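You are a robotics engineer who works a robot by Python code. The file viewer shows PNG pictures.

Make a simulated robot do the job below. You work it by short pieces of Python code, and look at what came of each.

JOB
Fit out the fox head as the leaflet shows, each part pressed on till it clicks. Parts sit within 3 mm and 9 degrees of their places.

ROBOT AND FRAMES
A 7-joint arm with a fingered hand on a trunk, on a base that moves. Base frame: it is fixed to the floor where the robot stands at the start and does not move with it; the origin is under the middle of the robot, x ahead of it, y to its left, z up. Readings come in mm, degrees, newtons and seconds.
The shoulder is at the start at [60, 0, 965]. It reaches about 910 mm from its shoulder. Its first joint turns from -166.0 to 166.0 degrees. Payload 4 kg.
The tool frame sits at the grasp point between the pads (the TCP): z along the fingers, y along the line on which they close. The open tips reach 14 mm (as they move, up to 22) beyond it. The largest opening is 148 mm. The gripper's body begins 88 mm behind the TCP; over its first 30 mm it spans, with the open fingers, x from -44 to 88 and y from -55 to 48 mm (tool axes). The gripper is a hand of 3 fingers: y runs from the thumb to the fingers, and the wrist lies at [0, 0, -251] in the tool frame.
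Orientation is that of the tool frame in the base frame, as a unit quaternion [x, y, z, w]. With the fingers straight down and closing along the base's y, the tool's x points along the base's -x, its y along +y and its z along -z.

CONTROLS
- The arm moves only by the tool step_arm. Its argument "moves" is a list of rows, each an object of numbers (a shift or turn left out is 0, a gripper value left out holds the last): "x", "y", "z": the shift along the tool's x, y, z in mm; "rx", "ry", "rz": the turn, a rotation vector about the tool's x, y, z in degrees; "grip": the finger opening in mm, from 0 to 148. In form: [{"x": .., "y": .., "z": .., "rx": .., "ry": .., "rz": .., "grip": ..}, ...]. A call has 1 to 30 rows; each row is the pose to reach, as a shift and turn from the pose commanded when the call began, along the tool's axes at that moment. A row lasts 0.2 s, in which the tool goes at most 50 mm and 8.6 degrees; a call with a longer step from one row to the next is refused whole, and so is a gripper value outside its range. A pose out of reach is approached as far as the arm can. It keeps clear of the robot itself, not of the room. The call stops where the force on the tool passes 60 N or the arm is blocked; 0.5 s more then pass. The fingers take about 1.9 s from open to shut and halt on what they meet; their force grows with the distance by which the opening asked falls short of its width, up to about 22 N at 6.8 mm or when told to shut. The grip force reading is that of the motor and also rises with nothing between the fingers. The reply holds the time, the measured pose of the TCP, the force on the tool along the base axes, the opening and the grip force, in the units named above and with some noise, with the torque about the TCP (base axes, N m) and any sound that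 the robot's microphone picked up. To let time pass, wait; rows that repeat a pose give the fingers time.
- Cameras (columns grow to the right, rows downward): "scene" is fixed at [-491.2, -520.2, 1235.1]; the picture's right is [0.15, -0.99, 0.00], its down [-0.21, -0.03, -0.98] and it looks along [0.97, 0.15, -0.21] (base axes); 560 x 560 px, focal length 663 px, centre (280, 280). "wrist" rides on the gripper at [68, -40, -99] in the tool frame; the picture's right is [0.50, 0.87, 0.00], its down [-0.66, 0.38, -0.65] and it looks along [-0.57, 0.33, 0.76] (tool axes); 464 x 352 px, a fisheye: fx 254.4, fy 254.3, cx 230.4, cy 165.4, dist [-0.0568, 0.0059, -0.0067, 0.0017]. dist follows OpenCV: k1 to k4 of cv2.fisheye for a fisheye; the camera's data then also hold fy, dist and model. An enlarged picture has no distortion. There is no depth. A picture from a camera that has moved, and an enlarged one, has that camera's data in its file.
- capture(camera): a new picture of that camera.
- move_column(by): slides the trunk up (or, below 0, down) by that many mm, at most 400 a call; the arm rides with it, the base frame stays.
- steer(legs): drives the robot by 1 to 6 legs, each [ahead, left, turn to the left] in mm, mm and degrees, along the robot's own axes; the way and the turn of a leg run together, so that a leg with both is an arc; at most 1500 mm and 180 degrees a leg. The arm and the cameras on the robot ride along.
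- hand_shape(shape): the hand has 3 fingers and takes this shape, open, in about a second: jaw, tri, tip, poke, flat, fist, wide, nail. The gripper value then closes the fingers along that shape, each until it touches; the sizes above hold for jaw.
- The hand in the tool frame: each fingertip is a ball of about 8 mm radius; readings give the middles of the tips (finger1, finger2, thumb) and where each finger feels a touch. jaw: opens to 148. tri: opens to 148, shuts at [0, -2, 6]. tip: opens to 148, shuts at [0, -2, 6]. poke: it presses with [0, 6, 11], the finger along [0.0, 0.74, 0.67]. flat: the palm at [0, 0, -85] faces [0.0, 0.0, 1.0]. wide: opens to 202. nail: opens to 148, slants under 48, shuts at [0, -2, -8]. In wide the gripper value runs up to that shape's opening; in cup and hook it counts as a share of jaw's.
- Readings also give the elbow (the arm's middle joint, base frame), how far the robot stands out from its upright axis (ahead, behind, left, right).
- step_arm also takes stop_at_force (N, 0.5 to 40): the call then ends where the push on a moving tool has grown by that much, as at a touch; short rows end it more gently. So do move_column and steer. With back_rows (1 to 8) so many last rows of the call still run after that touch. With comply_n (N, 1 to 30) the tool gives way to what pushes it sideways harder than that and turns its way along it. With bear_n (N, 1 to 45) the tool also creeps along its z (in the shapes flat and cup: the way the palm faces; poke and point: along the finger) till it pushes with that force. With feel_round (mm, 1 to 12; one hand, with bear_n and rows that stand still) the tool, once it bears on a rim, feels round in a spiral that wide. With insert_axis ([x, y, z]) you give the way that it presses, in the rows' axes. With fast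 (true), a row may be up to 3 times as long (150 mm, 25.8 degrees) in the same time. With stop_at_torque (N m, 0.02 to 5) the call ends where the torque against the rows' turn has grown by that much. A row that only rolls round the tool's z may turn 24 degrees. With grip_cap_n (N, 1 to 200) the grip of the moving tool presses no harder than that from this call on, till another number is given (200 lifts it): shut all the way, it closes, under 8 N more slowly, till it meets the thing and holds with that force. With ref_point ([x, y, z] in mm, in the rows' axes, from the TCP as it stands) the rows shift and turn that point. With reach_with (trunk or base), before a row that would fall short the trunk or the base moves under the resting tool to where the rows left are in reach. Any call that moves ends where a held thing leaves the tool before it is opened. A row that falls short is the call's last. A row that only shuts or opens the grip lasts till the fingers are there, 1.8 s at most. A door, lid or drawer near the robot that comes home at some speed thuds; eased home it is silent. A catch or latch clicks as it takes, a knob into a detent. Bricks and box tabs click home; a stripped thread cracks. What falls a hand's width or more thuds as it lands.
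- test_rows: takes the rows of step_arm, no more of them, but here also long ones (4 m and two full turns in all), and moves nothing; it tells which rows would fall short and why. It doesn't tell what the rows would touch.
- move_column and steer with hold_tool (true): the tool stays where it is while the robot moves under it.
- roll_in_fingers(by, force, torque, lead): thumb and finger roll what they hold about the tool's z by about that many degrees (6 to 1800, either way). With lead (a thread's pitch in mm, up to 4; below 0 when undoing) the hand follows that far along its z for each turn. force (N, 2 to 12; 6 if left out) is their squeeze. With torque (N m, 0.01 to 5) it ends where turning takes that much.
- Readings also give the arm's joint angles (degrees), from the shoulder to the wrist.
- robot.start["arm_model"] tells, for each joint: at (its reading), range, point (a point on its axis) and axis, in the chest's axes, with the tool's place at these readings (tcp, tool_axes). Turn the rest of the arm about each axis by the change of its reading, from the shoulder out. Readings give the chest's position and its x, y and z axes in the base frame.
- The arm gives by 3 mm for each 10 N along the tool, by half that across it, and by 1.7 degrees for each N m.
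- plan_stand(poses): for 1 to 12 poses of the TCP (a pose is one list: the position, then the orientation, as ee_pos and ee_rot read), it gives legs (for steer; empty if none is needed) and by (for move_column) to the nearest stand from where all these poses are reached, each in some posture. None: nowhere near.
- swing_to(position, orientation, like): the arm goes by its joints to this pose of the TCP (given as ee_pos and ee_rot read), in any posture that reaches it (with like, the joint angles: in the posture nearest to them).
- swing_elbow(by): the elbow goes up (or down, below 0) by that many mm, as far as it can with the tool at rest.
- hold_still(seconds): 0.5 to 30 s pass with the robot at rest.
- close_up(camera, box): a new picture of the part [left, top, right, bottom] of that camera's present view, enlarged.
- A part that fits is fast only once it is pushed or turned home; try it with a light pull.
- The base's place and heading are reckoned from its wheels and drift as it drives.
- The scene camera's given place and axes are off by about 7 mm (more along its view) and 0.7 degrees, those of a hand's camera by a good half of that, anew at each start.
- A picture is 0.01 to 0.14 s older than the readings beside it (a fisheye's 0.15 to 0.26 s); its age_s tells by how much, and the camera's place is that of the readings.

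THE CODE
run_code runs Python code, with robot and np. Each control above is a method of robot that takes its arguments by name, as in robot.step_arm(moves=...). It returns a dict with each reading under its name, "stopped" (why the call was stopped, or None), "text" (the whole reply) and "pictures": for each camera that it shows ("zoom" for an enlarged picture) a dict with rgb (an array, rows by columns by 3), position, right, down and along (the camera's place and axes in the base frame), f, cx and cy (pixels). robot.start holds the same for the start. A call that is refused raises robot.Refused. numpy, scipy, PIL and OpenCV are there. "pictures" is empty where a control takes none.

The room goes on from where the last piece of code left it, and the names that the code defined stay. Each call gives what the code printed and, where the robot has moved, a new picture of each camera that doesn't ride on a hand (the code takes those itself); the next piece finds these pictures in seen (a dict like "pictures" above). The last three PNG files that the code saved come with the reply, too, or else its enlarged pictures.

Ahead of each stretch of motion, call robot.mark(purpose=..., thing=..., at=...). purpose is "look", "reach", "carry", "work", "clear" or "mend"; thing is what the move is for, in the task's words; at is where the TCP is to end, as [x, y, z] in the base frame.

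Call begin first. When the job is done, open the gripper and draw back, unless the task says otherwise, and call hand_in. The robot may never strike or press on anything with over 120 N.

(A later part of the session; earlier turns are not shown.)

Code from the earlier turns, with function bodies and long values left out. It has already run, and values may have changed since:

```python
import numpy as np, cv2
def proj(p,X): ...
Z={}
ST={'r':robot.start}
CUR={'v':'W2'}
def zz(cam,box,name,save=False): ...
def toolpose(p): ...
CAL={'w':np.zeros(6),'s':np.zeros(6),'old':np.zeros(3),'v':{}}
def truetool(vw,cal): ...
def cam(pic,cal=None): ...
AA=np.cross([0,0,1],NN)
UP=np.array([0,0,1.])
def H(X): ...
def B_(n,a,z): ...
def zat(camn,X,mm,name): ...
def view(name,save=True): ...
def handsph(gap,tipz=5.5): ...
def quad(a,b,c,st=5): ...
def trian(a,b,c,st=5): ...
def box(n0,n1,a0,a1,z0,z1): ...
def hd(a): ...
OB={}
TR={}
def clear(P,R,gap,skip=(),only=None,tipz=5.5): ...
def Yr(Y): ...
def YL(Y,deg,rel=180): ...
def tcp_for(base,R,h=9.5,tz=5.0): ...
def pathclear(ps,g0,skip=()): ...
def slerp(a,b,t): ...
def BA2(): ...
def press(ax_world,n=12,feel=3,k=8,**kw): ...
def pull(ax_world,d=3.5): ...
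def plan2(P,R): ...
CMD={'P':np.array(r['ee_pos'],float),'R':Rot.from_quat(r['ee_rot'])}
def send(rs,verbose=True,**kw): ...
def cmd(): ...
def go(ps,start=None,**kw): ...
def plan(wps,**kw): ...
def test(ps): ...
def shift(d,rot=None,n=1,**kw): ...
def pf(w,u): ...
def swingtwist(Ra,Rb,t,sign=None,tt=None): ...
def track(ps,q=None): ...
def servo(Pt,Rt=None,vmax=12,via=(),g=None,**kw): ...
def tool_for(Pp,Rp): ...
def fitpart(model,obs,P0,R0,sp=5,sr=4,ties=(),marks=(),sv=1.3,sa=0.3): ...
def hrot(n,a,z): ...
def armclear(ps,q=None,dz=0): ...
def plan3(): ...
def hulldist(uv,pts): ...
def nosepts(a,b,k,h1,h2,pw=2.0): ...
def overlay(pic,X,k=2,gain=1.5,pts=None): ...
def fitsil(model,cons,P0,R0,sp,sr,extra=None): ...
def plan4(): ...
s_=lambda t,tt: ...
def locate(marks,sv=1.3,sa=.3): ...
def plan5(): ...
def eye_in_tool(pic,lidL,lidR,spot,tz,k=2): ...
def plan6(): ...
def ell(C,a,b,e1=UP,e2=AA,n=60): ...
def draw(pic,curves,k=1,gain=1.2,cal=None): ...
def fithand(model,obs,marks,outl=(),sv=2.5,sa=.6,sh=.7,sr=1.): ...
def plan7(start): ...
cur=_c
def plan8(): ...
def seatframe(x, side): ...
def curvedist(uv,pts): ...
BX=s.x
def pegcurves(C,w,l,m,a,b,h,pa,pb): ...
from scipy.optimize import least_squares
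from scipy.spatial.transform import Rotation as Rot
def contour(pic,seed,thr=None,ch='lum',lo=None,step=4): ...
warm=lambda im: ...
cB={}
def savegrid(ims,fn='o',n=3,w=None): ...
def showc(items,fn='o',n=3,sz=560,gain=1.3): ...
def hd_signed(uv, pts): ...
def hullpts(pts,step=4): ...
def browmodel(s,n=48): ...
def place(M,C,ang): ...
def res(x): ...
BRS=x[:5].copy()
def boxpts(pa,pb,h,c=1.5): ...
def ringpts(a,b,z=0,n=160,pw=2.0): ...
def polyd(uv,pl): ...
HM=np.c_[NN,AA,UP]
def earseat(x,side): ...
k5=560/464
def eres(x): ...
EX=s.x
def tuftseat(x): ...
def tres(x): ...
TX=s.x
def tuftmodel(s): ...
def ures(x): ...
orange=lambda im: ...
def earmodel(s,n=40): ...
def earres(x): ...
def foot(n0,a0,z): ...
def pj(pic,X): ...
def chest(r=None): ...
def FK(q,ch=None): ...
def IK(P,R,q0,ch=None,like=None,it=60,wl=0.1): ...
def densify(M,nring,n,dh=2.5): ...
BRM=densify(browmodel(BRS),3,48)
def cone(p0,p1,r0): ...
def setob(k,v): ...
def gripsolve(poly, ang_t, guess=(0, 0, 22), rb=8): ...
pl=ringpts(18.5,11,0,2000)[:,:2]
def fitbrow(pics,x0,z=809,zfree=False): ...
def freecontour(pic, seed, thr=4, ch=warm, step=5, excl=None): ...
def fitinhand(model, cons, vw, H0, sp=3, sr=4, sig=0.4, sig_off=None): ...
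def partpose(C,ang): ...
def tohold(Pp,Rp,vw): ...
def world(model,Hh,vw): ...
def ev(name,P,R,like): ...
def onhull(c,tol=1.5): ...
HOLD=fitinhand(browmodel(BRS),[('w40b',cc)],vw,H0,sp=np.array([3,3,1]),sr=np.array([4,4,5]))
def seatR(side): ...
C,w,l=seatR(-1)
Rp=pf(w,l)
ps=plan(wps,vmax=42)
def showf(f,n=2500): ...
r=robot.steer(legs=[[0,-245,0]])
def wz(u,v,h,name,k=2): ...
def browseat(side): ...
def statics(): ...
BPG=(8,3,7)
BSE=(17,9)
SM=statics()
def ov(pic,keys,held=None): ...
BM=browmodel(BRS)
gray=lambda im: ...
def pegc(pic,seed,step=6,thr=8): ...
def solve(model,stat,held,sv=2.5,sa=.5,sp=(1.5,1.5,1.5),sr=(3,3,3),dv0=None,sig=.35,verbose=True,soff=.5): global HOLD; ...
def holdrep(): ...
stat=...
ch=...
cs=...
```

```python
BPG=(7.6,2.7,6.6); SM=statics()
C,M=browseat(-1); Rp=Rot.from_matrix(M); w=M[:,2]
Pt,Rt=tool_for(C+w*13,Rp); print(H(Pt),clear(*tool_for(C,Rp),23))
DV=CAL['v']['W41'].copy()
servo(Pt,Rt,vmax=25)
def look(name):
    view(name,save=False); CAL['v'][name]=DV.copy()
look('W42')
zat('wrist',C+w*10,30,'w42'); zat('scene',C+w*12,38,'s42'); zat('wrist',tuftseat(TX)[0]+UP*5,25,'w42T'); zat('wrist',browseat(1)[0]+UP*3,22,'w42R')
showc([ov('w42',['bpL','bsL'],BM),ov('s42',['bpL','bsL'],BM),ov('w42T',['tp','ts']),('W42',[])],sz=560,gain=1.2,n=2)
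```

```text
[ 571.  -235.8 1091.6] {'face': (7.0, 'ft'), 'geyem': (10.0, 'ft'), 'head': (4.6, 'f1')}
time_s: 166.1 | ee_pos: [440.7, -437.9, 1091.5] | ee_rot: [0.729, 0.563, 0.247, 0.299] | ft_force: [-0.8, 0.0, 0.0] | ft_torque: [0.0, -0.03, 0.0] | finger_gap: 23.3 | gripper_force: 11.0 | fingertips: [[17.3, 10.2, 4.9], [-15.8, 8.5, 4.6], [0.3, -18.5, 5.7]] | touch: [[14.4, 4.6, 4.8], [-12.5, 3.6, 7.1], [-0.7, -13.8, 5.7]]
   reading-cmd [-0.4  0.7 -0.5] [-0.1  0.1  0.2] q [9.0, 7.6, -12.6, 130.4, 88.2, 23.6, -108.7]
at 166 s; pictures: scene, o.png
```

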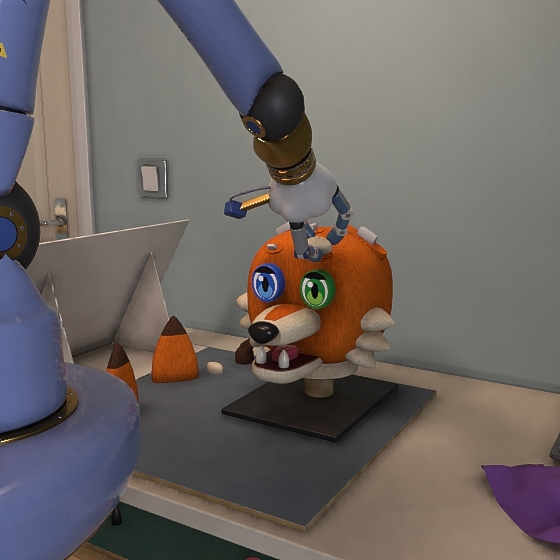

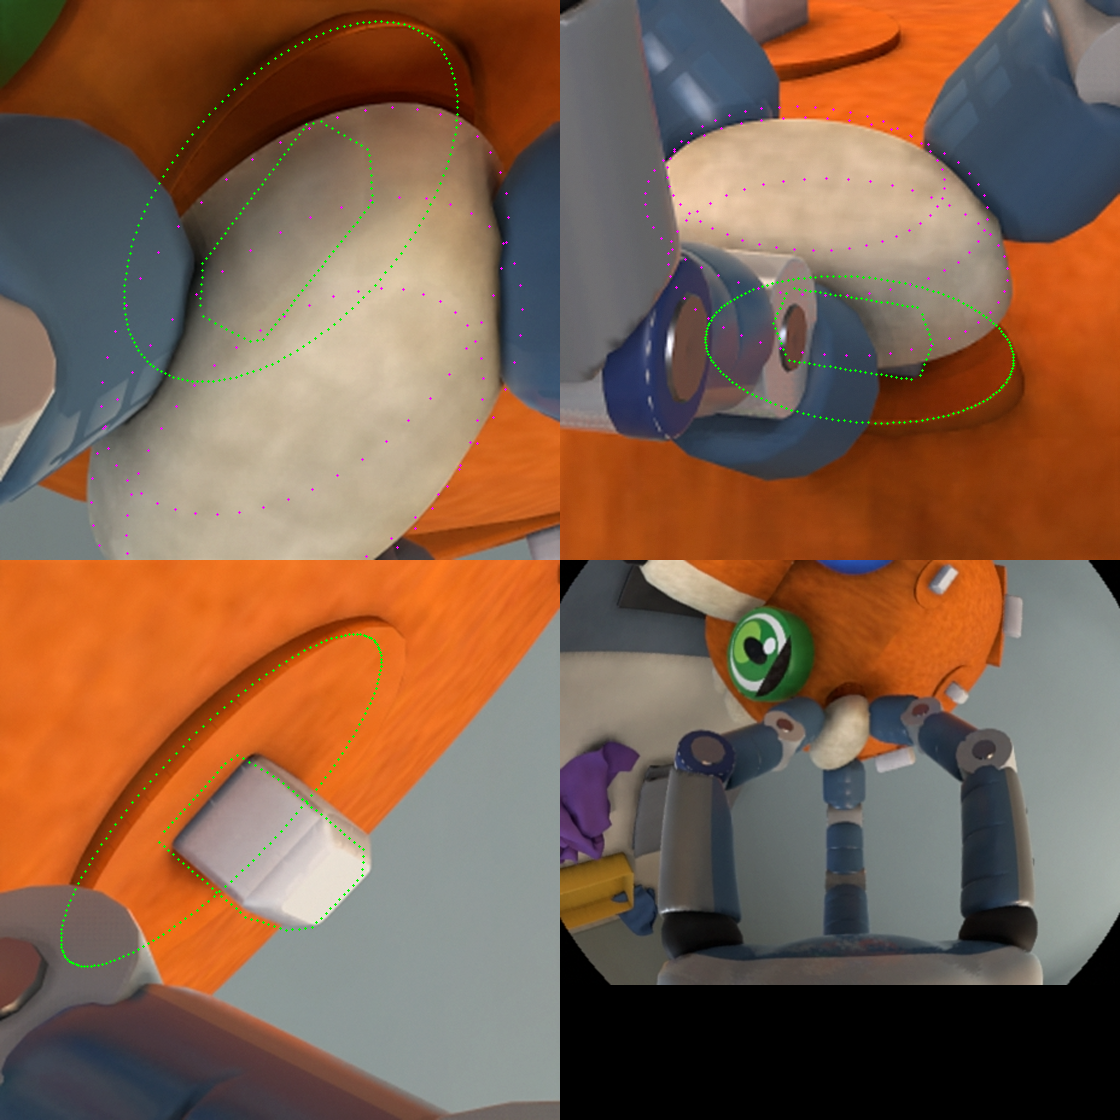

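```python
stat=[('w42T','tp',pegc('w42T',(270,280))),('w42R','bpR',pegc('w42R',(232,232))),
      ('w42','bsL',np.array([(175,190),(215,125),(270,65),(330,25),(380,13),(430,25),(462,55),(474,100)])*464/560),
      ('s42','bsL',[(463,375),(455,400),(430,417),(385,429),(330,432)])]
ch=np.array([(195,205),(240,160),(300,122),(360,104),(410,103),(455,115),(490,150),(497,400),(470,460),(430,520),(400,550),(92,480),(88,520)])*464/560
cs=np.array([(105,165),(140,135),(190,120),(240,118),(300,126),(350,143),(440,225),(452,270),(445,310),(415,340),(370,357),(325,362)],float)
solve(BM,stat,[('w42',ch),('s42',cs)],dv0=DV,sv=1.5,sa=.3,sp=(.7,.7,.7),sr=(1.5,1.5,1.5),soff=1.0); holdrep()
Pc,Rc=cur(); Pp=Pc+Rc.apply(HOLD[0]); print('part in seat frame',(M.T@(Pp-C)).round(1), np.degrees((Rp.inv()*Rc*HOLD[1]).as_rotvec()).round(1))
```

```text
view d [-0.9  1.2 -1.1] [-0.3  0.9 -0.3] hold d [ 0.9 -0.5 -1.1  0.2  0.2 -0.5] soff [1.1 1.1] cost 244.4
HOLD [ 1.1 -3.1 13.9] [0.1 0.5 3.2]
part in seat frame [ 0.2 -0.7 13.5] [ 1.2 -0.1  0.7]
at 166 s; pictures: none, as the robot has not moved
```

```python
robot.mark(purpose='work',thing='brow',at=list(map(float,tool_for(C,Rp)[0])))
Pt,Rt=tool_for(C+w*7.5,Rp)
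servo(Pt,Rt,vmax=6,stop_at_force=4)
P0_=np.array(ST['r']['ee_pos'])
r=press(-w,12,3)
print(r['text'][-700:]); print('moved',(M.T@(np.array(r['ee_pos'])-P0_)).round(1))
```

```text
time_s: 166.8 | ee_pos: [445.7, -439.2, 1087.2] | ee_rot: [0.73, 0.555, 0.255, 0.306] | ft_force: [0.1, -0.3, -0.3] | ft_torque: [-0.04, 0.0, -0.03] | finger_gap: 23.4 | gripper_force: 11.4 | fingertips: [[17.3, 10.2, 4.9], [-15.8, 8.5, 4.6], [0.3, -18.5, 5.7]] | touch: [[14.0, 3.6, 4.9], [-12.8, 4.4, 7.1], [0.2, -14.7, 6.3]]
   reading-cmd [1.2 0.3 0.1] [ 0.  -0.1  0.1] q [9.3, 8.8, -12.4, 131.1, 95.2, 24.4, -114.9]
time_s: 169.3 | ee_pos: [450.1, -439.8, 1082.6] | ee_rot: [0.729, 0.552, 0.254, 0.315] | ft_force: [-3.6, 1.0, 4.3] | mean force: [-1.98, 1.04, 4.06] | ft_torque: [-0.05, -0.01, -0.04] | finger_gap: 24.2 | gripper_force: 11.6 | fingertips: [[17.3, 10.2, 4.9], [-15.8, 8.5, 4.6], [0.3, -18.5, 5.7]] | touch: [[14.2, 5.1, 5.2], [-13.2, 3.7, 6.2], [0.1, -14.6, 6.3]] | the tool went since the first touch: [1.3, 0.3, -0.8] | heard: snap | stopped in row 8: it sank and bears again, or is held from two sides; the commanded pose is now the measured one
   reading-cmd [0. 0. 0.] [0. 0. 0.] q [8.6, 9.8, -12.1, 131.2, 101.1, 23.5, -120.1]
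0.2, 4.9], [-15.8, 8.5, 4.6], [0.3, -18.5, 5.7]]
touch: [[14.2, 5.1, 5.2], [-13.2, 3.7, 6.2], [0.1, -14.6, 6.3]]
joint angles: [8.6, 9.8, -12.1, 131.2, 101.1, 23.5, -120.1]
elbow: [108.9, -228.9, 1478.8]
joints allow a turn about the tool's z of: [290.0, -50.0]
the tool went since the first touch: [1.3, 0.3, -0.8]
trunk travel left (down, up): [-589.0, 1.0]
robot x, y, heading: [-22.5, -149.5, -23.2]
stands out: [572.0, 329.0, 328.0, 311.0]
chest position: [-21.2, -148.9, 1153.1]
chest axes: [[0.9176, -0.3974, 0.0007], [0.3974, 0.9176, -0.0001], [-0.0007, 0.0004, 1.0]]
heard: snap
stopped in row 8: it sank and bears again, or is held from two sides; the commanded pose is now the measured one
moved [ 0.4  0.2 -6.4]
at 169 s; pictures: scene
```

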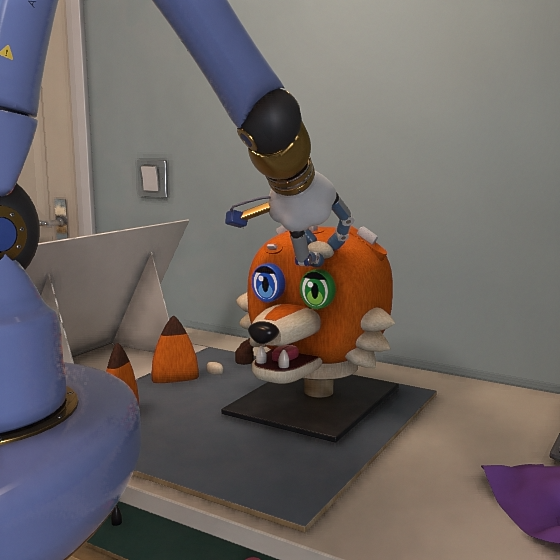

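```python
r=pull(w,4.0)
print('force along w',np.dot(r['mean force'],w).round(1), r['finger_gap'])
zat('scene',C+w*8,38,'s43')
Xs=C+BM@M.T
showc([('s43',[proj(cam('s43'),Xs).T])])
```

```text
time_s: 170.3 | ee_pos: [450.2, -439.0, 1083.3] | ee_rot: [0.729, 0.552, 0.253, 0.314] | ft_force: [0.7, 1.2, -1.9] | mean force: [0.53, 0.36, -1.76] | ft_torque: [0.01, -0.03, -0.04] | finger_gap: 24.2 | gripper_force: 11.2 | fingertips: [[16.8, 7.8, 5.1], [-15.8, 8.5, 4.6], [-0.7, -20.5, 6.0]] | touch: [[13.5, 3.3, 5.3], [-13.5, 4.2, 6.1], [-0.2, -14.8, 6.6]]
   reading-cmd [ 2.9  0.1 -2.1] [ 0.   0.1 -0. ] q [8.7, 9.5, -12.1, 131.3, 100.6, 23.5, -119.6]
force along w -1.5 24.2
at 170 s; pictures: scene, o.png
```

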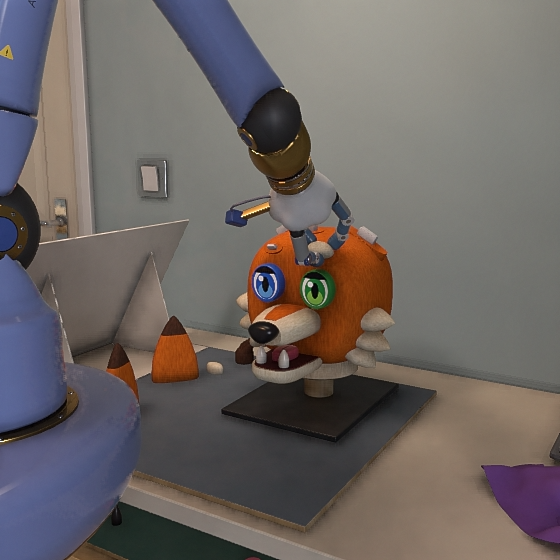

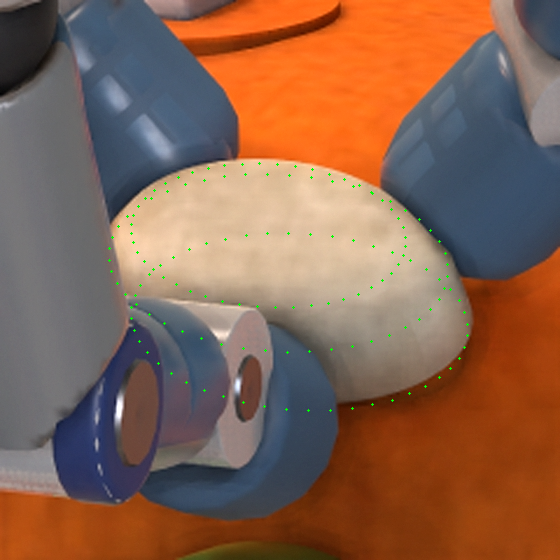

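```python
setob('browLm',C+BRM@M.T)
def browgrasp(n,a,ang,Y,z=825.6):
    g=gripsolve(pl,Y+180-ang)[0]; return B_(n,a,z)+g[0]*hd(ang)+g[1]*hd(ang+90),Yr(Y)
Pg,Rg=browgrasp(686.5,33.8,80,-70); print(H(Pg))
P,R=cmd(); off=cur()[0]-cmd()[0]
wps=[(P+w*40,R,42),(B_(560,-110,1150),slerp(R,Rg,.4),42),(B_(665,5,1060),slerp(R,Rg,.9),42),(Pg+UP*110-AA*8,Rg,42),(Pg+UP*22-DV[:3],Rg,42)]
ps=plan(wps,vmax=45); print(len(ps)); test(ps); print(pathclear(ps[1:],42,skip=('table',))); print(armclear(ps))
print([clear(p[0],p[1],42,skip=('table',)) for p in ps[-4:]])
```

```text
[683.8  34.3 825.6]
17
17 every row is in reach
{'face': (27.1, 'ft'), 'geyem': (27.1, 'ft'), 'head': (27.3, 'ft'), 'browLm': (12.1, 'ft'), 'cheek': (24.6, 'f2'), 'ear2': (17.2, 'ft'), 'tuft': (20.1, 'f1'), 'brow2': (15.7, 'ft')}
({}, array([-13.,  68.,  10.,  56., -12.,  57.,  92.]), np.float64(0.0), array([ 413.7,  -69.9, 1246.1]))
[{'cheek': (25.5, 'f2')}, {'cheek': (27.6, 'f2')}, {'ear2': (19.4, 'ft')}, {'ear2': (17.2, 'ft'), 'tuft': (20.1, 'f1'), 'brow2': (15.7, 'ft')}]
at 170 s; pictures: scene
```

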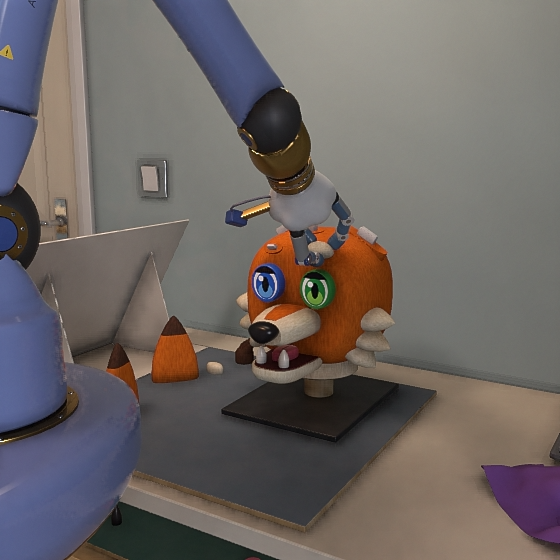

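```python
robot.mark(purpose='clear',thing='brow',at=list(map(float,P+w*40)))
send([dict(grip=40)],verbose=False)
robot.mark(purpose='reach',thing='second brow',at=list(map(float,Pg)))
go(ps)
look('W44')
zat('wrist',B_(686,34,815),30,'w44b'); zat('scene',B_(686,34,830),45,'s44'); zat('scene',C+w*8,38,'s44b')
cB['w44b']=onhull(freecontour('w44b',(232,232)))
x,c_=fitbrow(['w44b'],[686,34,80]); print(x,c_,fitbrow(['w44b'],[686,34,80],zfree=True))
showc([('w44b',[cB['w44b'],proj(cam('w44b'),place(BM,B_(x[0],x[1],809),x[2])).T]),('s44',[]),('W44',[]),('s44b',[proj(cam('s44b'),Xs).T])],sz=560,n=2)
print(H(cur()[0]),H(cmd()[0]))
```

```text
time_s: 175.7 | ee_pos: [650.5, -232.4, 847.6] | ee_rot: [1.0, -0.02, -0.002, 0.001] | ft_force: [0.0, -0.2, -0.6] | ft_torque: [-0.03, -0.03, -0.01] | finger_gap: 43.0 | gripper_force: 0.1 | fingertips: [[25.0, 14.1, 6.1], [-25.0, 15.2, 5.4], [-0.4, -28.7, 6.7]]
   reading-cmd [ 3.1 -1.5 -0.7] [-0.1  0.2 -0.1] q [-14.7, 69.1, 7.4, 53.7, -8.2, 57.7, 90.6]
[686.8  34.1  79.  809. ] 2.9 (array([687.3,  34.6,  78.7, 810.2]), np.float64(1.9))
[688.3  33.8 845.9] [685.5  32.7 848.3]
at 176 s; pictures: scene, o.png
```

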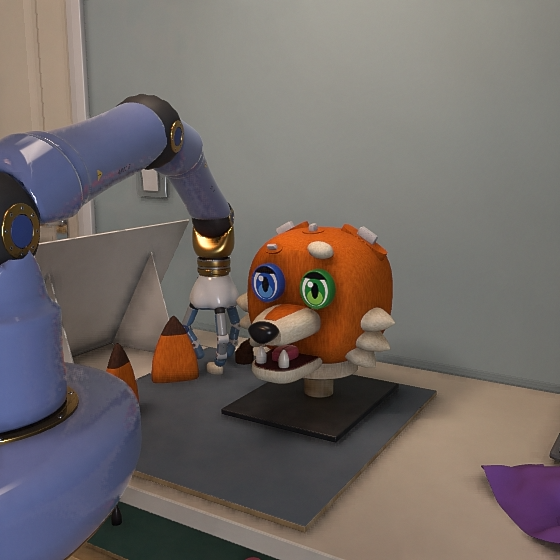

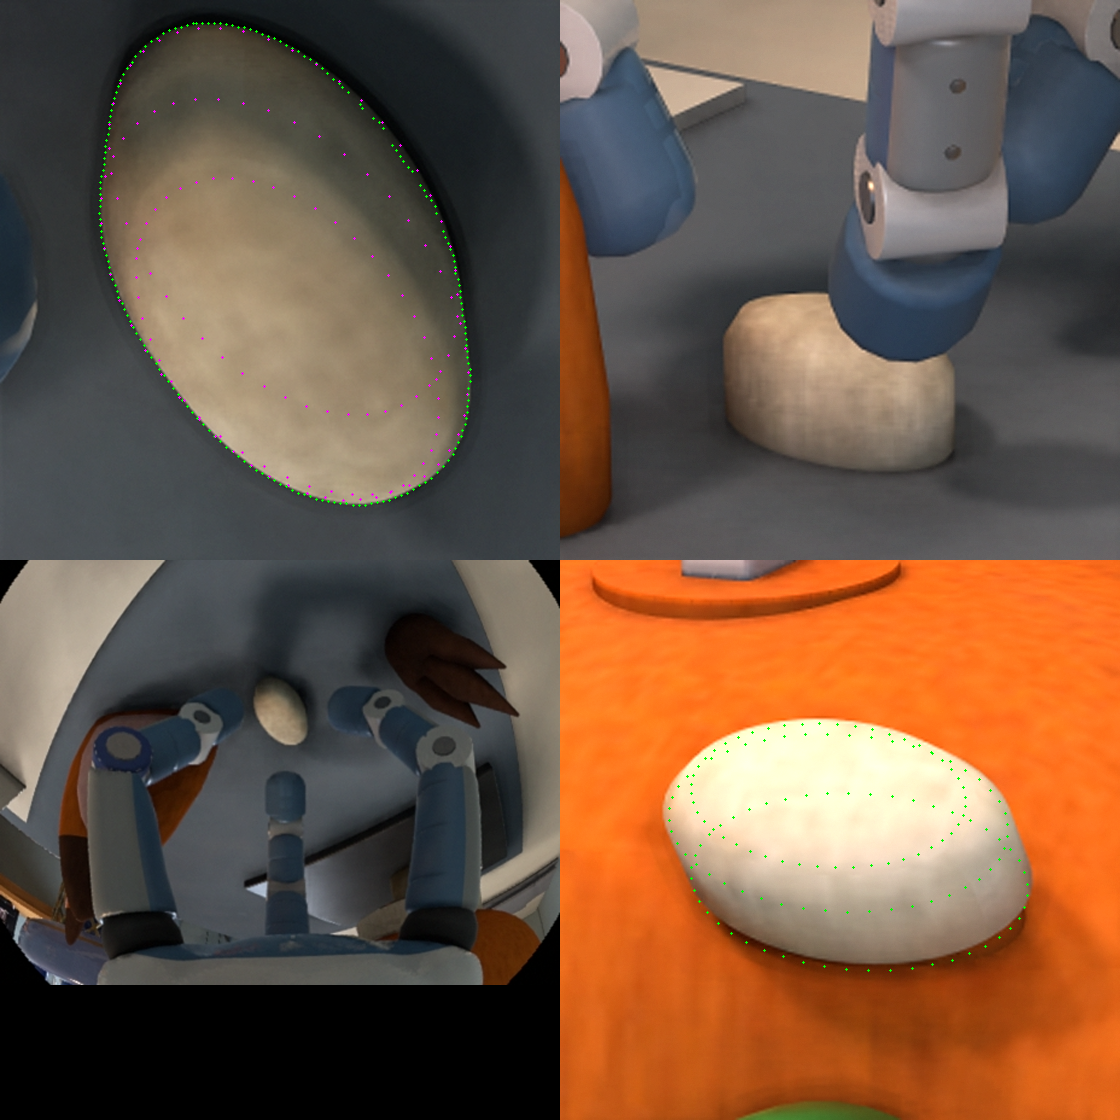

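```python
zat('wrist',B_(770,12,832),48,'w44t'); zat('wrist',B_(617,71,850),60,'w44e')
Pg,Rg=browgrasp(687.1,34.4,78.8,-71.2,825.8); print(H(Pg))
servo(Pg,Rg,vmax=12,g=39,stop_at_force=4)
send([dict(grip=0)],grip_cap_n=11)
look('W45'); zat('wrist',B_(687,34,817),34,'w45b'); zat('scene',B_(687,34,820),40,'s45')
vw=cur(); H0=tohold(*partpose(B_(687.1,34.4,809.7),78.8),vw); print(H0[0].round(1))
cc=onhull(freecontour('w45b',(240,250)))
HOLD=fitinhand(BM,[('w45b',cc)],vw,H0,sp=np.array([3,3,1]),sr=np.array([3,3,5])); holdrep()
X=world(BM,HOLD,vw)
showc([('w45b',[cc,proj(cam('w45b'),X).T]),('s45',[proj(cam('s45'),X).T]),('w44t',[proj(cam('w44t'),OB['tuft'][::9]).T]),('w44e',[hullpts(proj(cam('w44e'),OB['ear2']).T)])],n=2)
```

```text
[684.5  34.9 825.8]
time_s: 177.0 | ee_pos: [645.4, -228.8, 827.0] | ee_rot: [1.0, -0.025, -0.001, 0.001] | ft_force: [0.6, 0.2, -0.5] | ft_torque: [-0.01, -0.01, -0.04] | finger_gap: 39.1 | gripper_force: 0.1 | fingertips: [[23.8, 14.3, 6.4], [-23.7, 14.3, 6.5], [0.5, -28.2, 6.0]]
   reading-cmd [ 1.2 -0.3 -1.2] [-0.3  0.4 -0. ] q [-15.0, 70.1, 7.0, 55.4, -8.1, 55.0, 91.4]
time_s: 178.5 | ee_pos: [645.6, -228.9, 826.9] | ee_rot: [1.0, -0.025, -0.001, 0.0] | ft_force: [-0.2, 0.6, 0.7] | mean force: [-0.05, 0.08, 0.01] | ft_torque: [0.0, -0.02, -0.03] | finger_gap: 25.3 | gripper_force: 8.0 | fingertips: [[16.9, 9.6, 6.3], [-16.2, 7.8, 4.9], [0.0, -19.4, 6.1]] | touch: [[13.4, 5.9, 5.9], [-10.5, 7.8, 5.2], [3.3, -14.2, 6.0]]
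   reading-cmd [ 1.4 -0.4 -1.3] [-0.2  0.4 -0. ] q [-15.0, 70.2, 7.0, 55.3, -8.1, 55.0, 91.4]
[ 4.6  2.4 17.3]
fit d [-1.1 -1.7 -1.5 -2.5 -2.6 -1.1] cost 2.7
HOLD [ 3.5  0.7 15.7] [ -0.8  -3.3 -60.9]
at 178 s; pictures: scene, o.png
```

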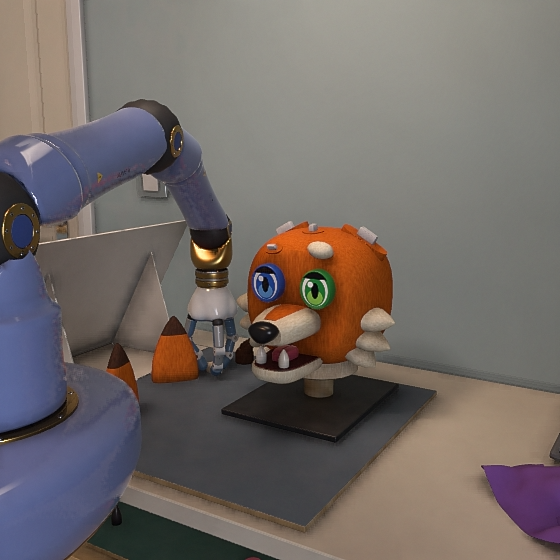

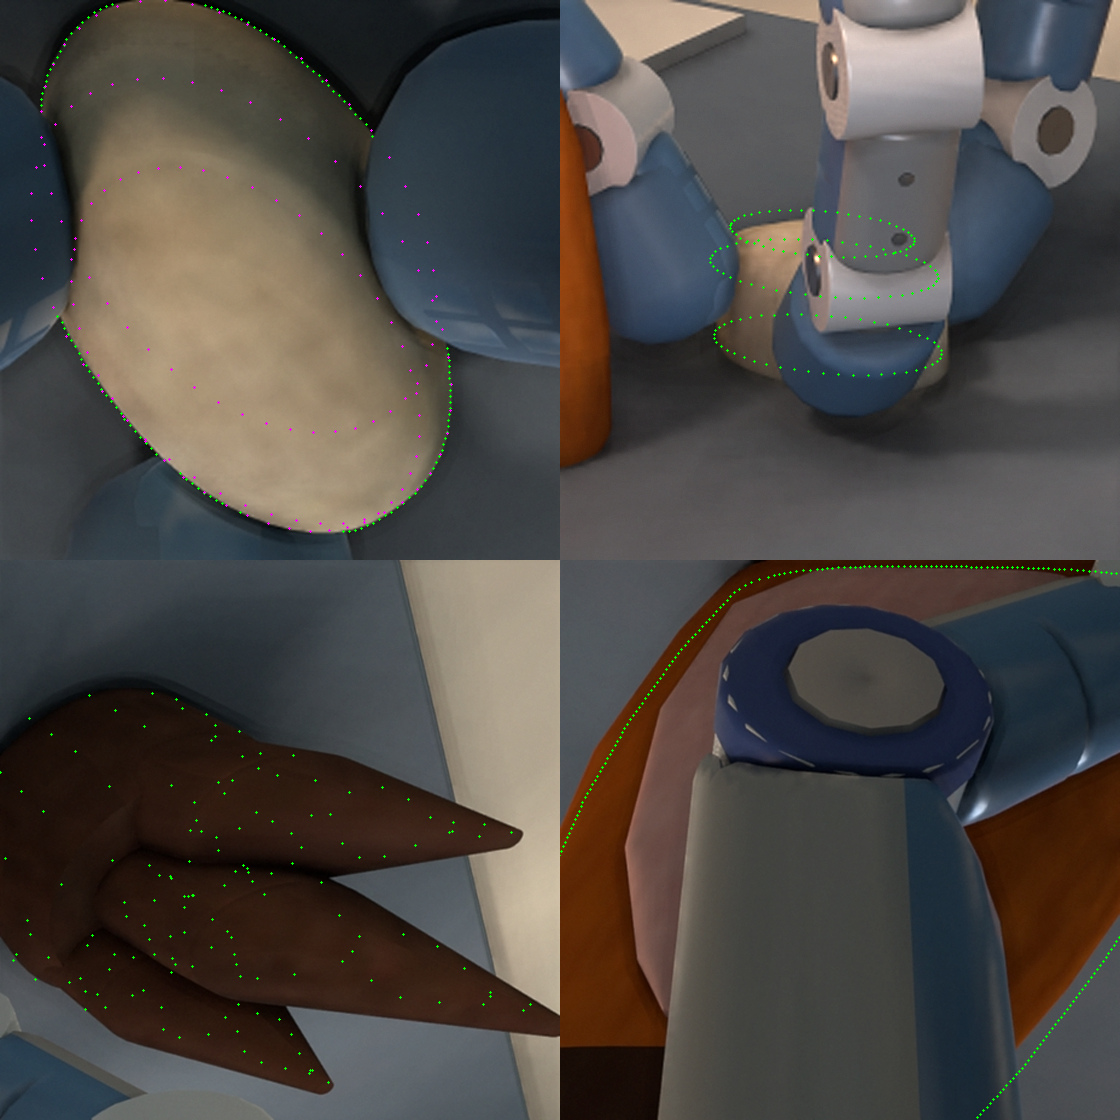

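```python
OB.pop('brow2'); TR.pop('brow2',None)
C,M=browseat(1); w=M[:,2]; Rp=Rot.from_matrix(M)
cand=[tool_for(C+w*19,Rp*Rot.from_euler('z',k,degrees=True)) for k in (0,180)]
P,R=cmd(); j=int(np.argmin([(c[1]*R.inv()).magnitude() for c in cand])); Rp=Rp*Rot.from_euler('z',180*j,degrees=True); Pt,Rt=cand[j]
print(j,H(Pt),(HM.T@Rt.as_matrix()).round(2),clear(*tool_for(C,Rp),25))
Pt=Pt-DV[:3]
wps=[(P+UP*60,R,0),(P+UP*140-AA*8,R,0),(B_(640,-10,1075),slerp(R,Rt,.25),0),(Pt+w*50+AA*15,slerp(R,Rt,.9),0),(Pt,Rt,0)]
ps=plan(wps,vmax=42); print(len(ps)); test(ps); print(pathclear(ps[1:],25,skip=('table',))); print(armclear(ps))
```

```text
0 [ 561.8 -148.5 1091.8] [[ 0.6  0.3  0.7]
 [ 0.5 -0.9 -0.1]
 [ 0.6  0.4 -0.7]] {'face': (6.3, 'ft'), 'beyem': (15.1, 'ft'), 'head': (5.7, 'f2')}
13
13 every row is in reach
{'ear2': (17.3, 'ft'), 'face': (18.9, 'ft'), 'head': (21.0, 'f2')}
({}, array([  72.,   11.,   80.,  137., -113.,   16.,  172.]), np.float64(0.7), array([ 150.1, -199.2, 1483.6]))
at 178 s; pictures: scene
```

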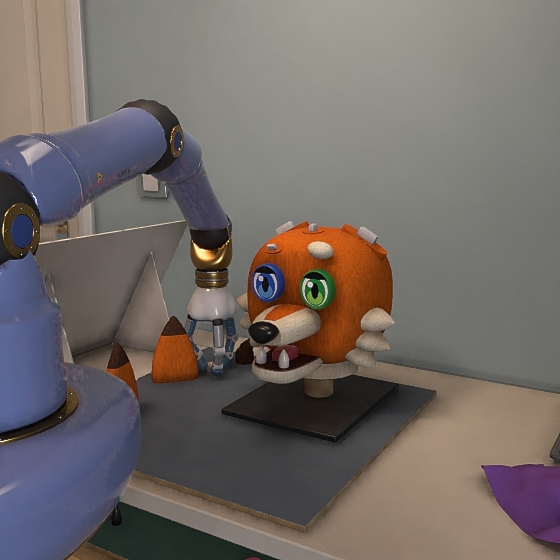

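```python
Pf,Rf=tool_for(C-w*4,Rp)
ext=[(Pf,Rf,0),(Pf,Rot.from_rotvec(np.radians(4)*w)*Rf,0),(Pf,Rot.from_rotvec(np.radians(-4)*w)*Rf,0),(Pf,Rot.from_rotvec(np.radians(4)*AA)*Rf,0),(Pf,Rot.from_rotvec(np.radians(-4)*AA)*Rf,0)]
test(ps+ext)
for q,e in track(ps): print(q,e)
```

```text
18 every row is in reach
[-14.0, 67.0, 7.0, 58.0, -8.0, 55.0, 91.0] 0.0
[-14.0, 62.0, 8.0, 59.0, -8.0, 59.0, 91.0] 0.0
[-14.0, 59.0, 8.0, 59.0, -7.0, 62.0, 91.0] 0.0
[-13.0, 54.0, 8.0, 61.0, -7.0, 64.0, 90.0] 0.0
[-13.0, 46.0, 8.0, 70.0, -8.0, 61.0, 90.0] 0.0
[-12.0, 38.0, 7.0, 78.0, -9.0, 57.0, 90.0] 0.0
[-12.0, 29.0, 7.0, 88.0, -11.0, 51.0, 91.0] 0.0
[-11.0, 20.0, 5.0, 101.0, -13.0, 42.0, 91.0] 0.0
[-11.0, 11.0, 3.0, 114.0, -18.0, 31.0, 93.0] 0.0
[-10.0, 2.0, 2.0, 125.0, -25.0, 22.0, 96.0] 0.0
[-5.0, -5.0, 3.0, 135.0, -36.0, 13.0, 104.0] 0.1
[-4.0, -1.0, 1.0, 137.0, -93.0, 6.0, 157.0] 1.4
[72.0, 11.0, 80.0, 137.0, -113.0, 16.0, 172.0] 0.7
at 178 s; pictures: scene
```

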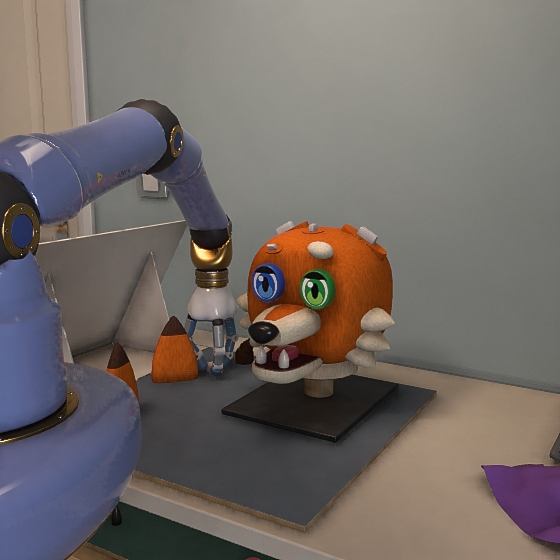

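```python
Pp_,Rp_=tool_for(C+w*75,Rp)
Pl=B_(672,18,1090); Rl=slerp(R,Rt,.1)
ps1=plan([(P+UP*60,R,0),(P+UP*140-AA*8,R,0),(Pl,Rl,0)],vmax=45); ql=np.array(track(ps1)[-1][0]); print(ql)
for like in ([-50,30,-50,135,70,30,-10],[-70,40,-70,135,80,35,-20],[-80,50,-80,135,80,40,-20]):
    qh,e=IK(Pp_,Rp_,like,like=like); qf,e2=IK(Pf,Rf,qh); print(qh.round(),round(e,1),qf.round(),H(FK(qh)[2][3]).round())
    for t in np.linspace(0,1,7):
        q=ql+(qh-ql)*t; p,r,pts,_=FK(q)
        print('   ',H(p).round(),'z',(HM.T@r.as_matrix()[:,2]).round(2), clear(p,r,25))
```

```text
[-13.  43.   8.  60.  -8.  73.  90.]
[-48. -13. -38. 141.  96. -15. -35.] 0.0 [-25.   7. -23. 136.  13.  -9.  51.] [  82. -194. 1489.]
    [ 675.   10. 1090.] z [ 0.1 -0.  -1. ] {}
    [ 658.   72. 1113.] z [ 0.2  0.2 -1. ] {}
    [ 649.  101. 1148.] z [ 0.4  0.4 -0.8] {}
    [ 646.   87. 1187.] z [ 0.6  0.4 -0.7] {}
    [ 637.   29. 1209.] z [ 0.7  0.3 -0.6] {}
    [ 601.  -58. 1194.] z [ 0.8  0.1 -0.6] {}
    [ 522. -142. 1131.] z [ 0.7 -0.1 -0.7] {}
[ -95.   45. -113.  141.   93.   41.  -15.] 0.0 [-76.  43. -90. 136. 112.  38. -29.] [ 114.   84. 1403.]
    [ 675.   10. 1090.] z [ 0.1 -0.  -1. ] {}
    [ 616.   25. 1015.] z [-0.1 -0.  -1. ] {}
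    [572.  13. 978.] z [-0.1 -0.  -1. ] {}
    [552. -14. 977.] z [ 0.  0. -1.] {}
    [ 549.  -49. 1008.] z [ 0.2  0.  -1. ] {}
    [ 545.  -91. 1066.] z [ 0.5  0.  -0.9] {}
    [ 522. -142. 1131.] z [ 0.7 -0.1 -0.7] {}
[ -94.   48. -113.  141.   94.   44.  -15.] 0.0 [-76.  47. -92. 136. 111.  41. -27.] [ 120.   95. 1392.]
    [ 675.   10. 1090.] z [ 0.1 -0.  -1. ] {}
    [ 613.   22. 1011.] z [-0.1 -0.  -1. ] {}
    [567.   7. 971.] z [-0.1 -0.  -1. ] {}
    [545. -21. 968.] z [-0.  0. -1.] {}
    [542. -56. 998.] z [ 0.2  0.  -1. ] {}
    [ 541.  -95. 1058.] z [ 0.5  0.  -0.9] {}
    [ 522. -142. 1131.] z [ 0.7 -0.1 -0.7] {}
at 178 s; pictures: none, as the robot has not moved
```

```python
robot.mark(purpose='carry',thing='second brow',at=list(map(float,tool_for(C,Rp)[0])))
Pp_,Rp_=tool_for(C+w*65,Rp)
wps=[(P+UP*60,R,0),(P+UP*140-AA*8,R,0),(B_(630,-10,1085),slerp(R,Rt,.3),0),(Pp_-DV[:3],Rp_,0)]
ps=plan(wps,vmax=42,wmax=7); print(len(ps)); print(pathclear(ps[1:],25,skip=('table',)))
go(ps)
look('W46')
zat('wrist',C+w*4,22,'w46R'); zat('wrist',tuftseat(TX)[0]+UP*5,25,'w46T'); zat('wrist',browseat(-1)[0]+browseat(-1)[1][:,2]*8,26,'w46L')
Xh=world(BM,HOLD,cur()); zat('wrist',Xh.mean(0),34,'w46h'); zat('scene',Xh.mean(0),38,'s46')
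CL,ML=browseat(-1); SM['bpM']=CL+BM@ML.T
showc([ov('w46R',['bpR','bsR']),ov('w46T',['tp','ts']),ov('w46L',['bpM']),ov('w46h',[],BM),ov('s46',[],BM),('W46',[])],sz=464,gain=1.2)
```

```text
13
{'ear2': (17.1, 'ft')}
time_s: 181.7 | ee_pos: [438.9, -336.2, 1122.0] | ee_rot: [0.92, 0.038, 0.341, 0.19] | ft_force: [0.0, -0.6, 0.0] | ft_torque: [0.01, 0.06, -0.03] | finger_gap: 24.8 | gripper_force: 10.7 | fingertips: [[16.9, 9.6, 6.3], [-14.3, 8.3, 3.4], [-0.3, -17.4, 3.1]] | touch: [[12.9, 6.9, 6.5], [-9.1, 9.3, 4.9], [1.8, -12.9, 6.2]]
   reading-cmd [ 1.6  0.7 -2.7] [0.3 0.3 0. ] q [-1.4, -6.9, 2.8, 140.3, -80.8, 5.2, 144.7]
at 182 s; pictures: scene, o.png
```

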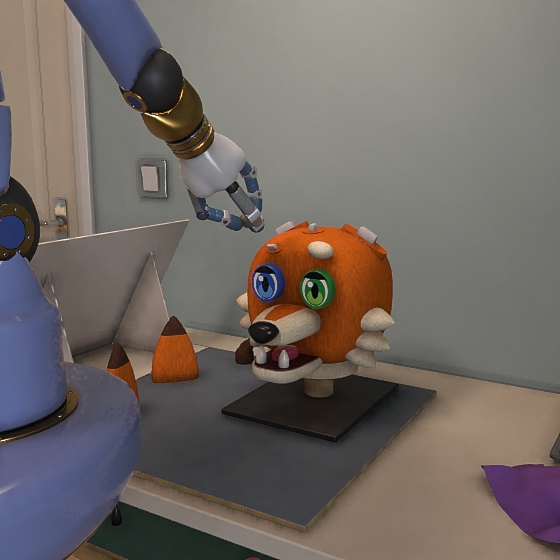

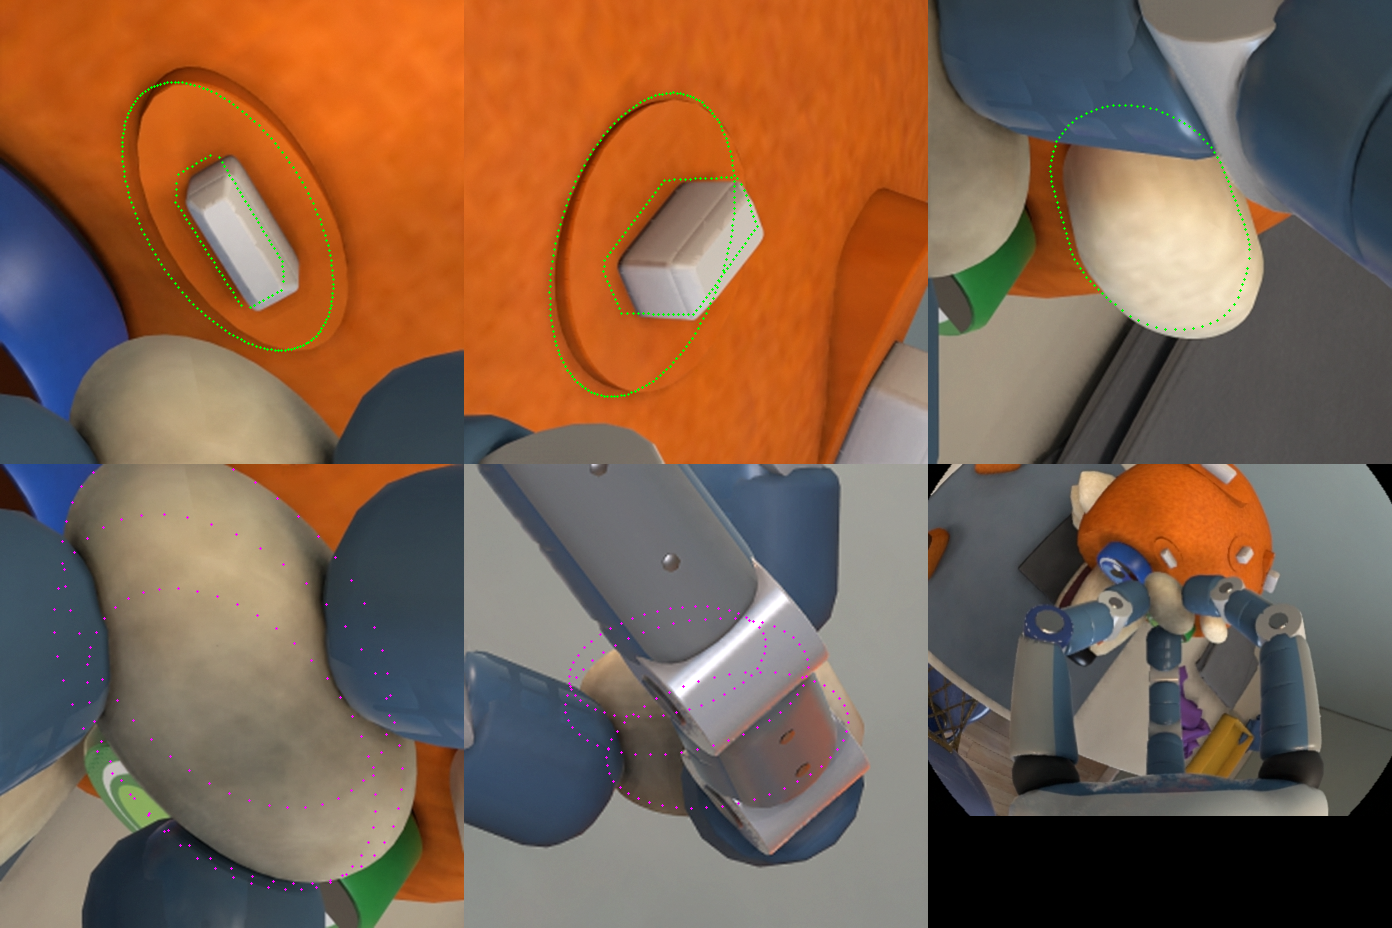

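```python
zat('wrist',Xh.mean(0),44,'w46h')
stat=[('w46T','tp',pegc('w46T',(230,250))),('w46R','bpR',pegc('w46R',(240,235))),
      ('w46R','bsR',[(137,130),(150,95),(175,80),(145,180),(175,255),(230,325),(290,349),(330,330),(347,275),(335,210)]),
      ('w46L','bpM',[(137,185),(143,230),(170,285),(215,328),(265,338),(310,320),(333,275),(330,235)])]
showc([('w46h',[]),('s46',[])],sz=928,n=2)
```

```text
at 182 s; pictures: o.png
```

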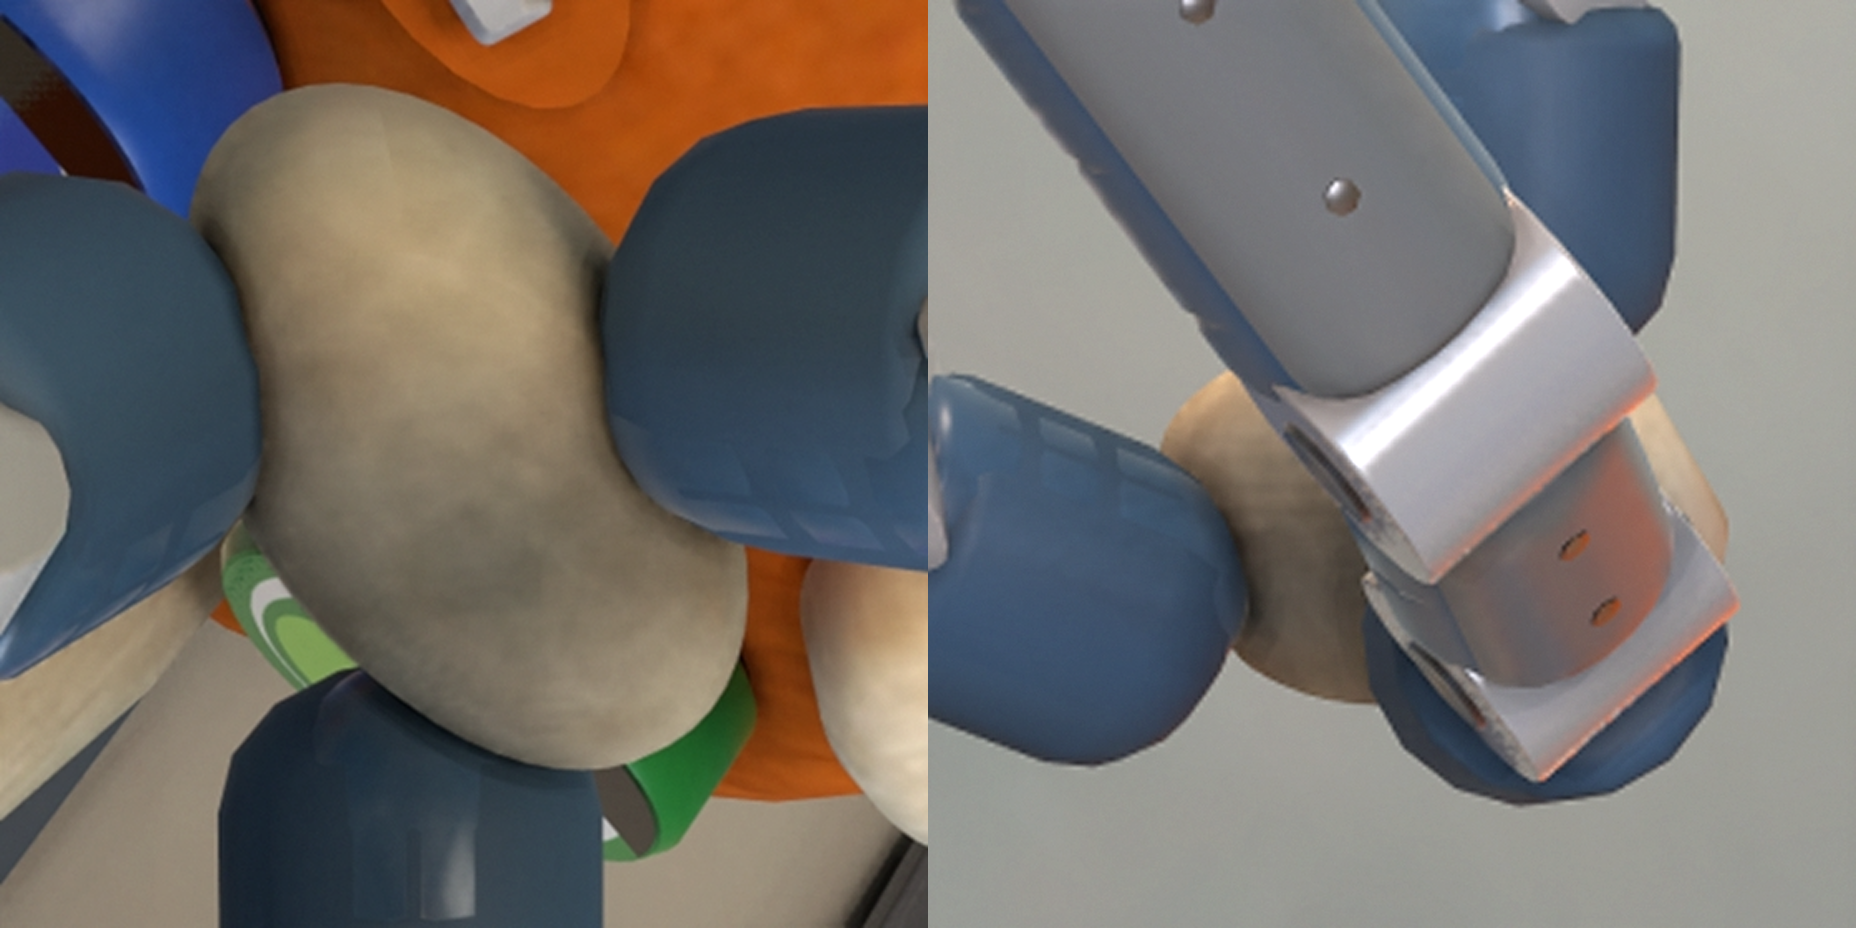

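```python
ch=np.array([(192,205),(205,160),(240,115),(285,92),(345,84),(410,95),(470,122),(540,170),(605,237),(746,560),(747,610),(738,665),(710,715),(665,750),(600,769),(540,763),(470,738),(400,697),(335,645),(280,580),(250,535)])/2
cs=(np.array([(1225,373),(1190,397),(1168,425),(1162,450),(1238,645),(1270,675),(1315,694),(1365,702),(1660,395),(1700,465),(1725,510),(1728,535)])-[928,0])*560/928
solve(BM,stat,[('w46h',ch),('s46',cs)],dv0=DV,sp=(2,2,2),sr=(5,5,4)); holdrep()
showc([ov('w46R',['bpR','bsR']),ov('w46T',['tp','ts']),ov('w46L',['bpM']),ov('w46h',[],BM),ov('s46',[],BM)],sz=464,gain=1.2)
print((Rot.from_euler('z',60,degrees=True)*HOLD[1]).as_matrix().round(3))
```

```text
view d [-2.7  1.1 -1.8] [ 0.4 -0.   0.3] hold d [-0.2  0.7  0.8  0.3 -4.9 -3.4] soff [ 1.1 -0.2] cost 24.9
HOLD [ 3.3  1.4 16.5] [  1.9  -7.7 -64.4]
[[ 1.  -0.1  0.1]
 [-0.1 -1.   0.1]
 [ 0.1 -0.1 -1. ]]
at 182 s; pictures: o.png
```

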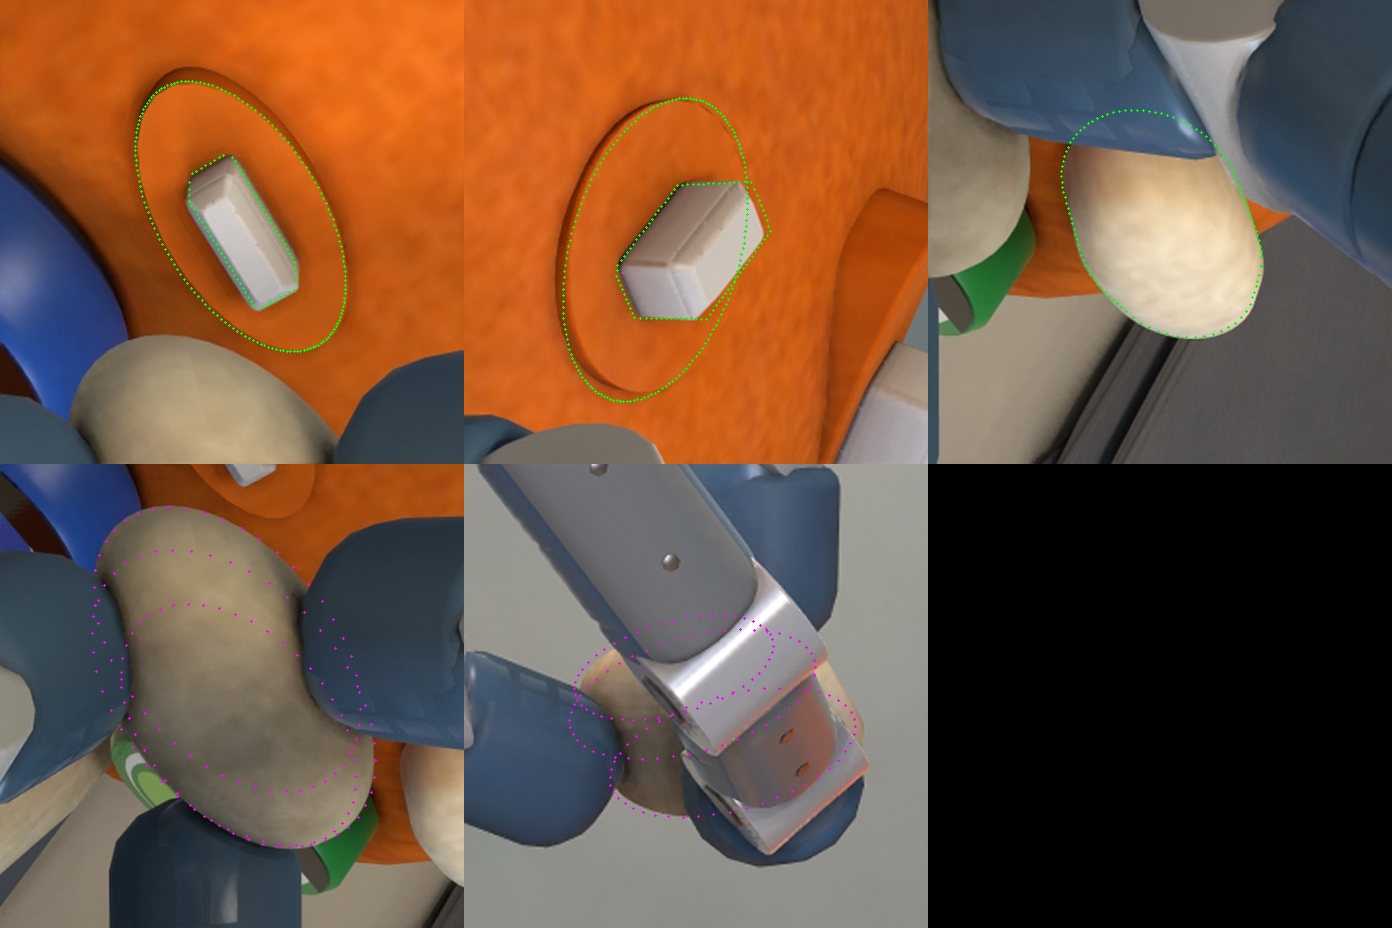

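```python
Rz=Rot.from_euler('z',-62,degrees=True)
HOLD=(np.array([3.0,1.2,15.8]),Rz*Rot.from_euler('x',4.5,degrees=True)*Rot.from_euler('x',180,degrees=True))
print((Rz.inv()*HOLD[1]).as_matrix()[:,2]*100)
solve(BM,stat,[('w46h',ch),('s46',cs)],dv0=DV,sp=(2,2,2),sr=(1.3,1.3,4)); holdrep()
print((Rz.inv()*HOLD[1]).as_matrix()[:,2]*100)
DV=CAL['v']['W46'].copy()
Pt,Rt=tool_for(C+w*13.5,Rp); print(H(Pt),clear(*tool_for(C,Rp),25))
Pc,Rc=cur(); Pm,Rm=cmd(); ps=plan([(Pm+Pt-Pc,Rt*Rc.inv()*Rm,0)],vmax=14); test(ps); print([q for q,e in track(ps)])
```

```text
[  0.    7.8 -99.7]
view d [-2.5  1.1 -2.1] [ 0.3 -0.1  0.2] hold d [ 0.6 -0.1  0.6 -1.5 -1.  -2.1] soff [ 1.2 -0.2] cost 26.8
HOLD [ 3.6  1.1 16.4] [  3.2  -4.2 -64. ]
[  3.4   8.1 -99.6]
[ 564.5 -148.2 1087.2] {'face': (6.2, 'ft'), 'beyem': (15.0, 'f2'), 'head': (6.7, 'f2')}
5 every row is in reach
[[-5.0, -6.0, -1.0, 141.0, -101.0, 6.0, 166.0], [-68.0, -7.0, -61.0, 140.0, -109.0, 14.0, 172.0], [-97.0, -18.0, -85.0, 141.0, -113.0, 27.0, 172.0], [-105.0, -26.0, -90.0, 140.0, -116.0, 35.0, 172.0], [-107.0, -29.0, -91.0, 140.0, -118.0, 39.0, 172.0]]
at 182 s; pictures: scene
```

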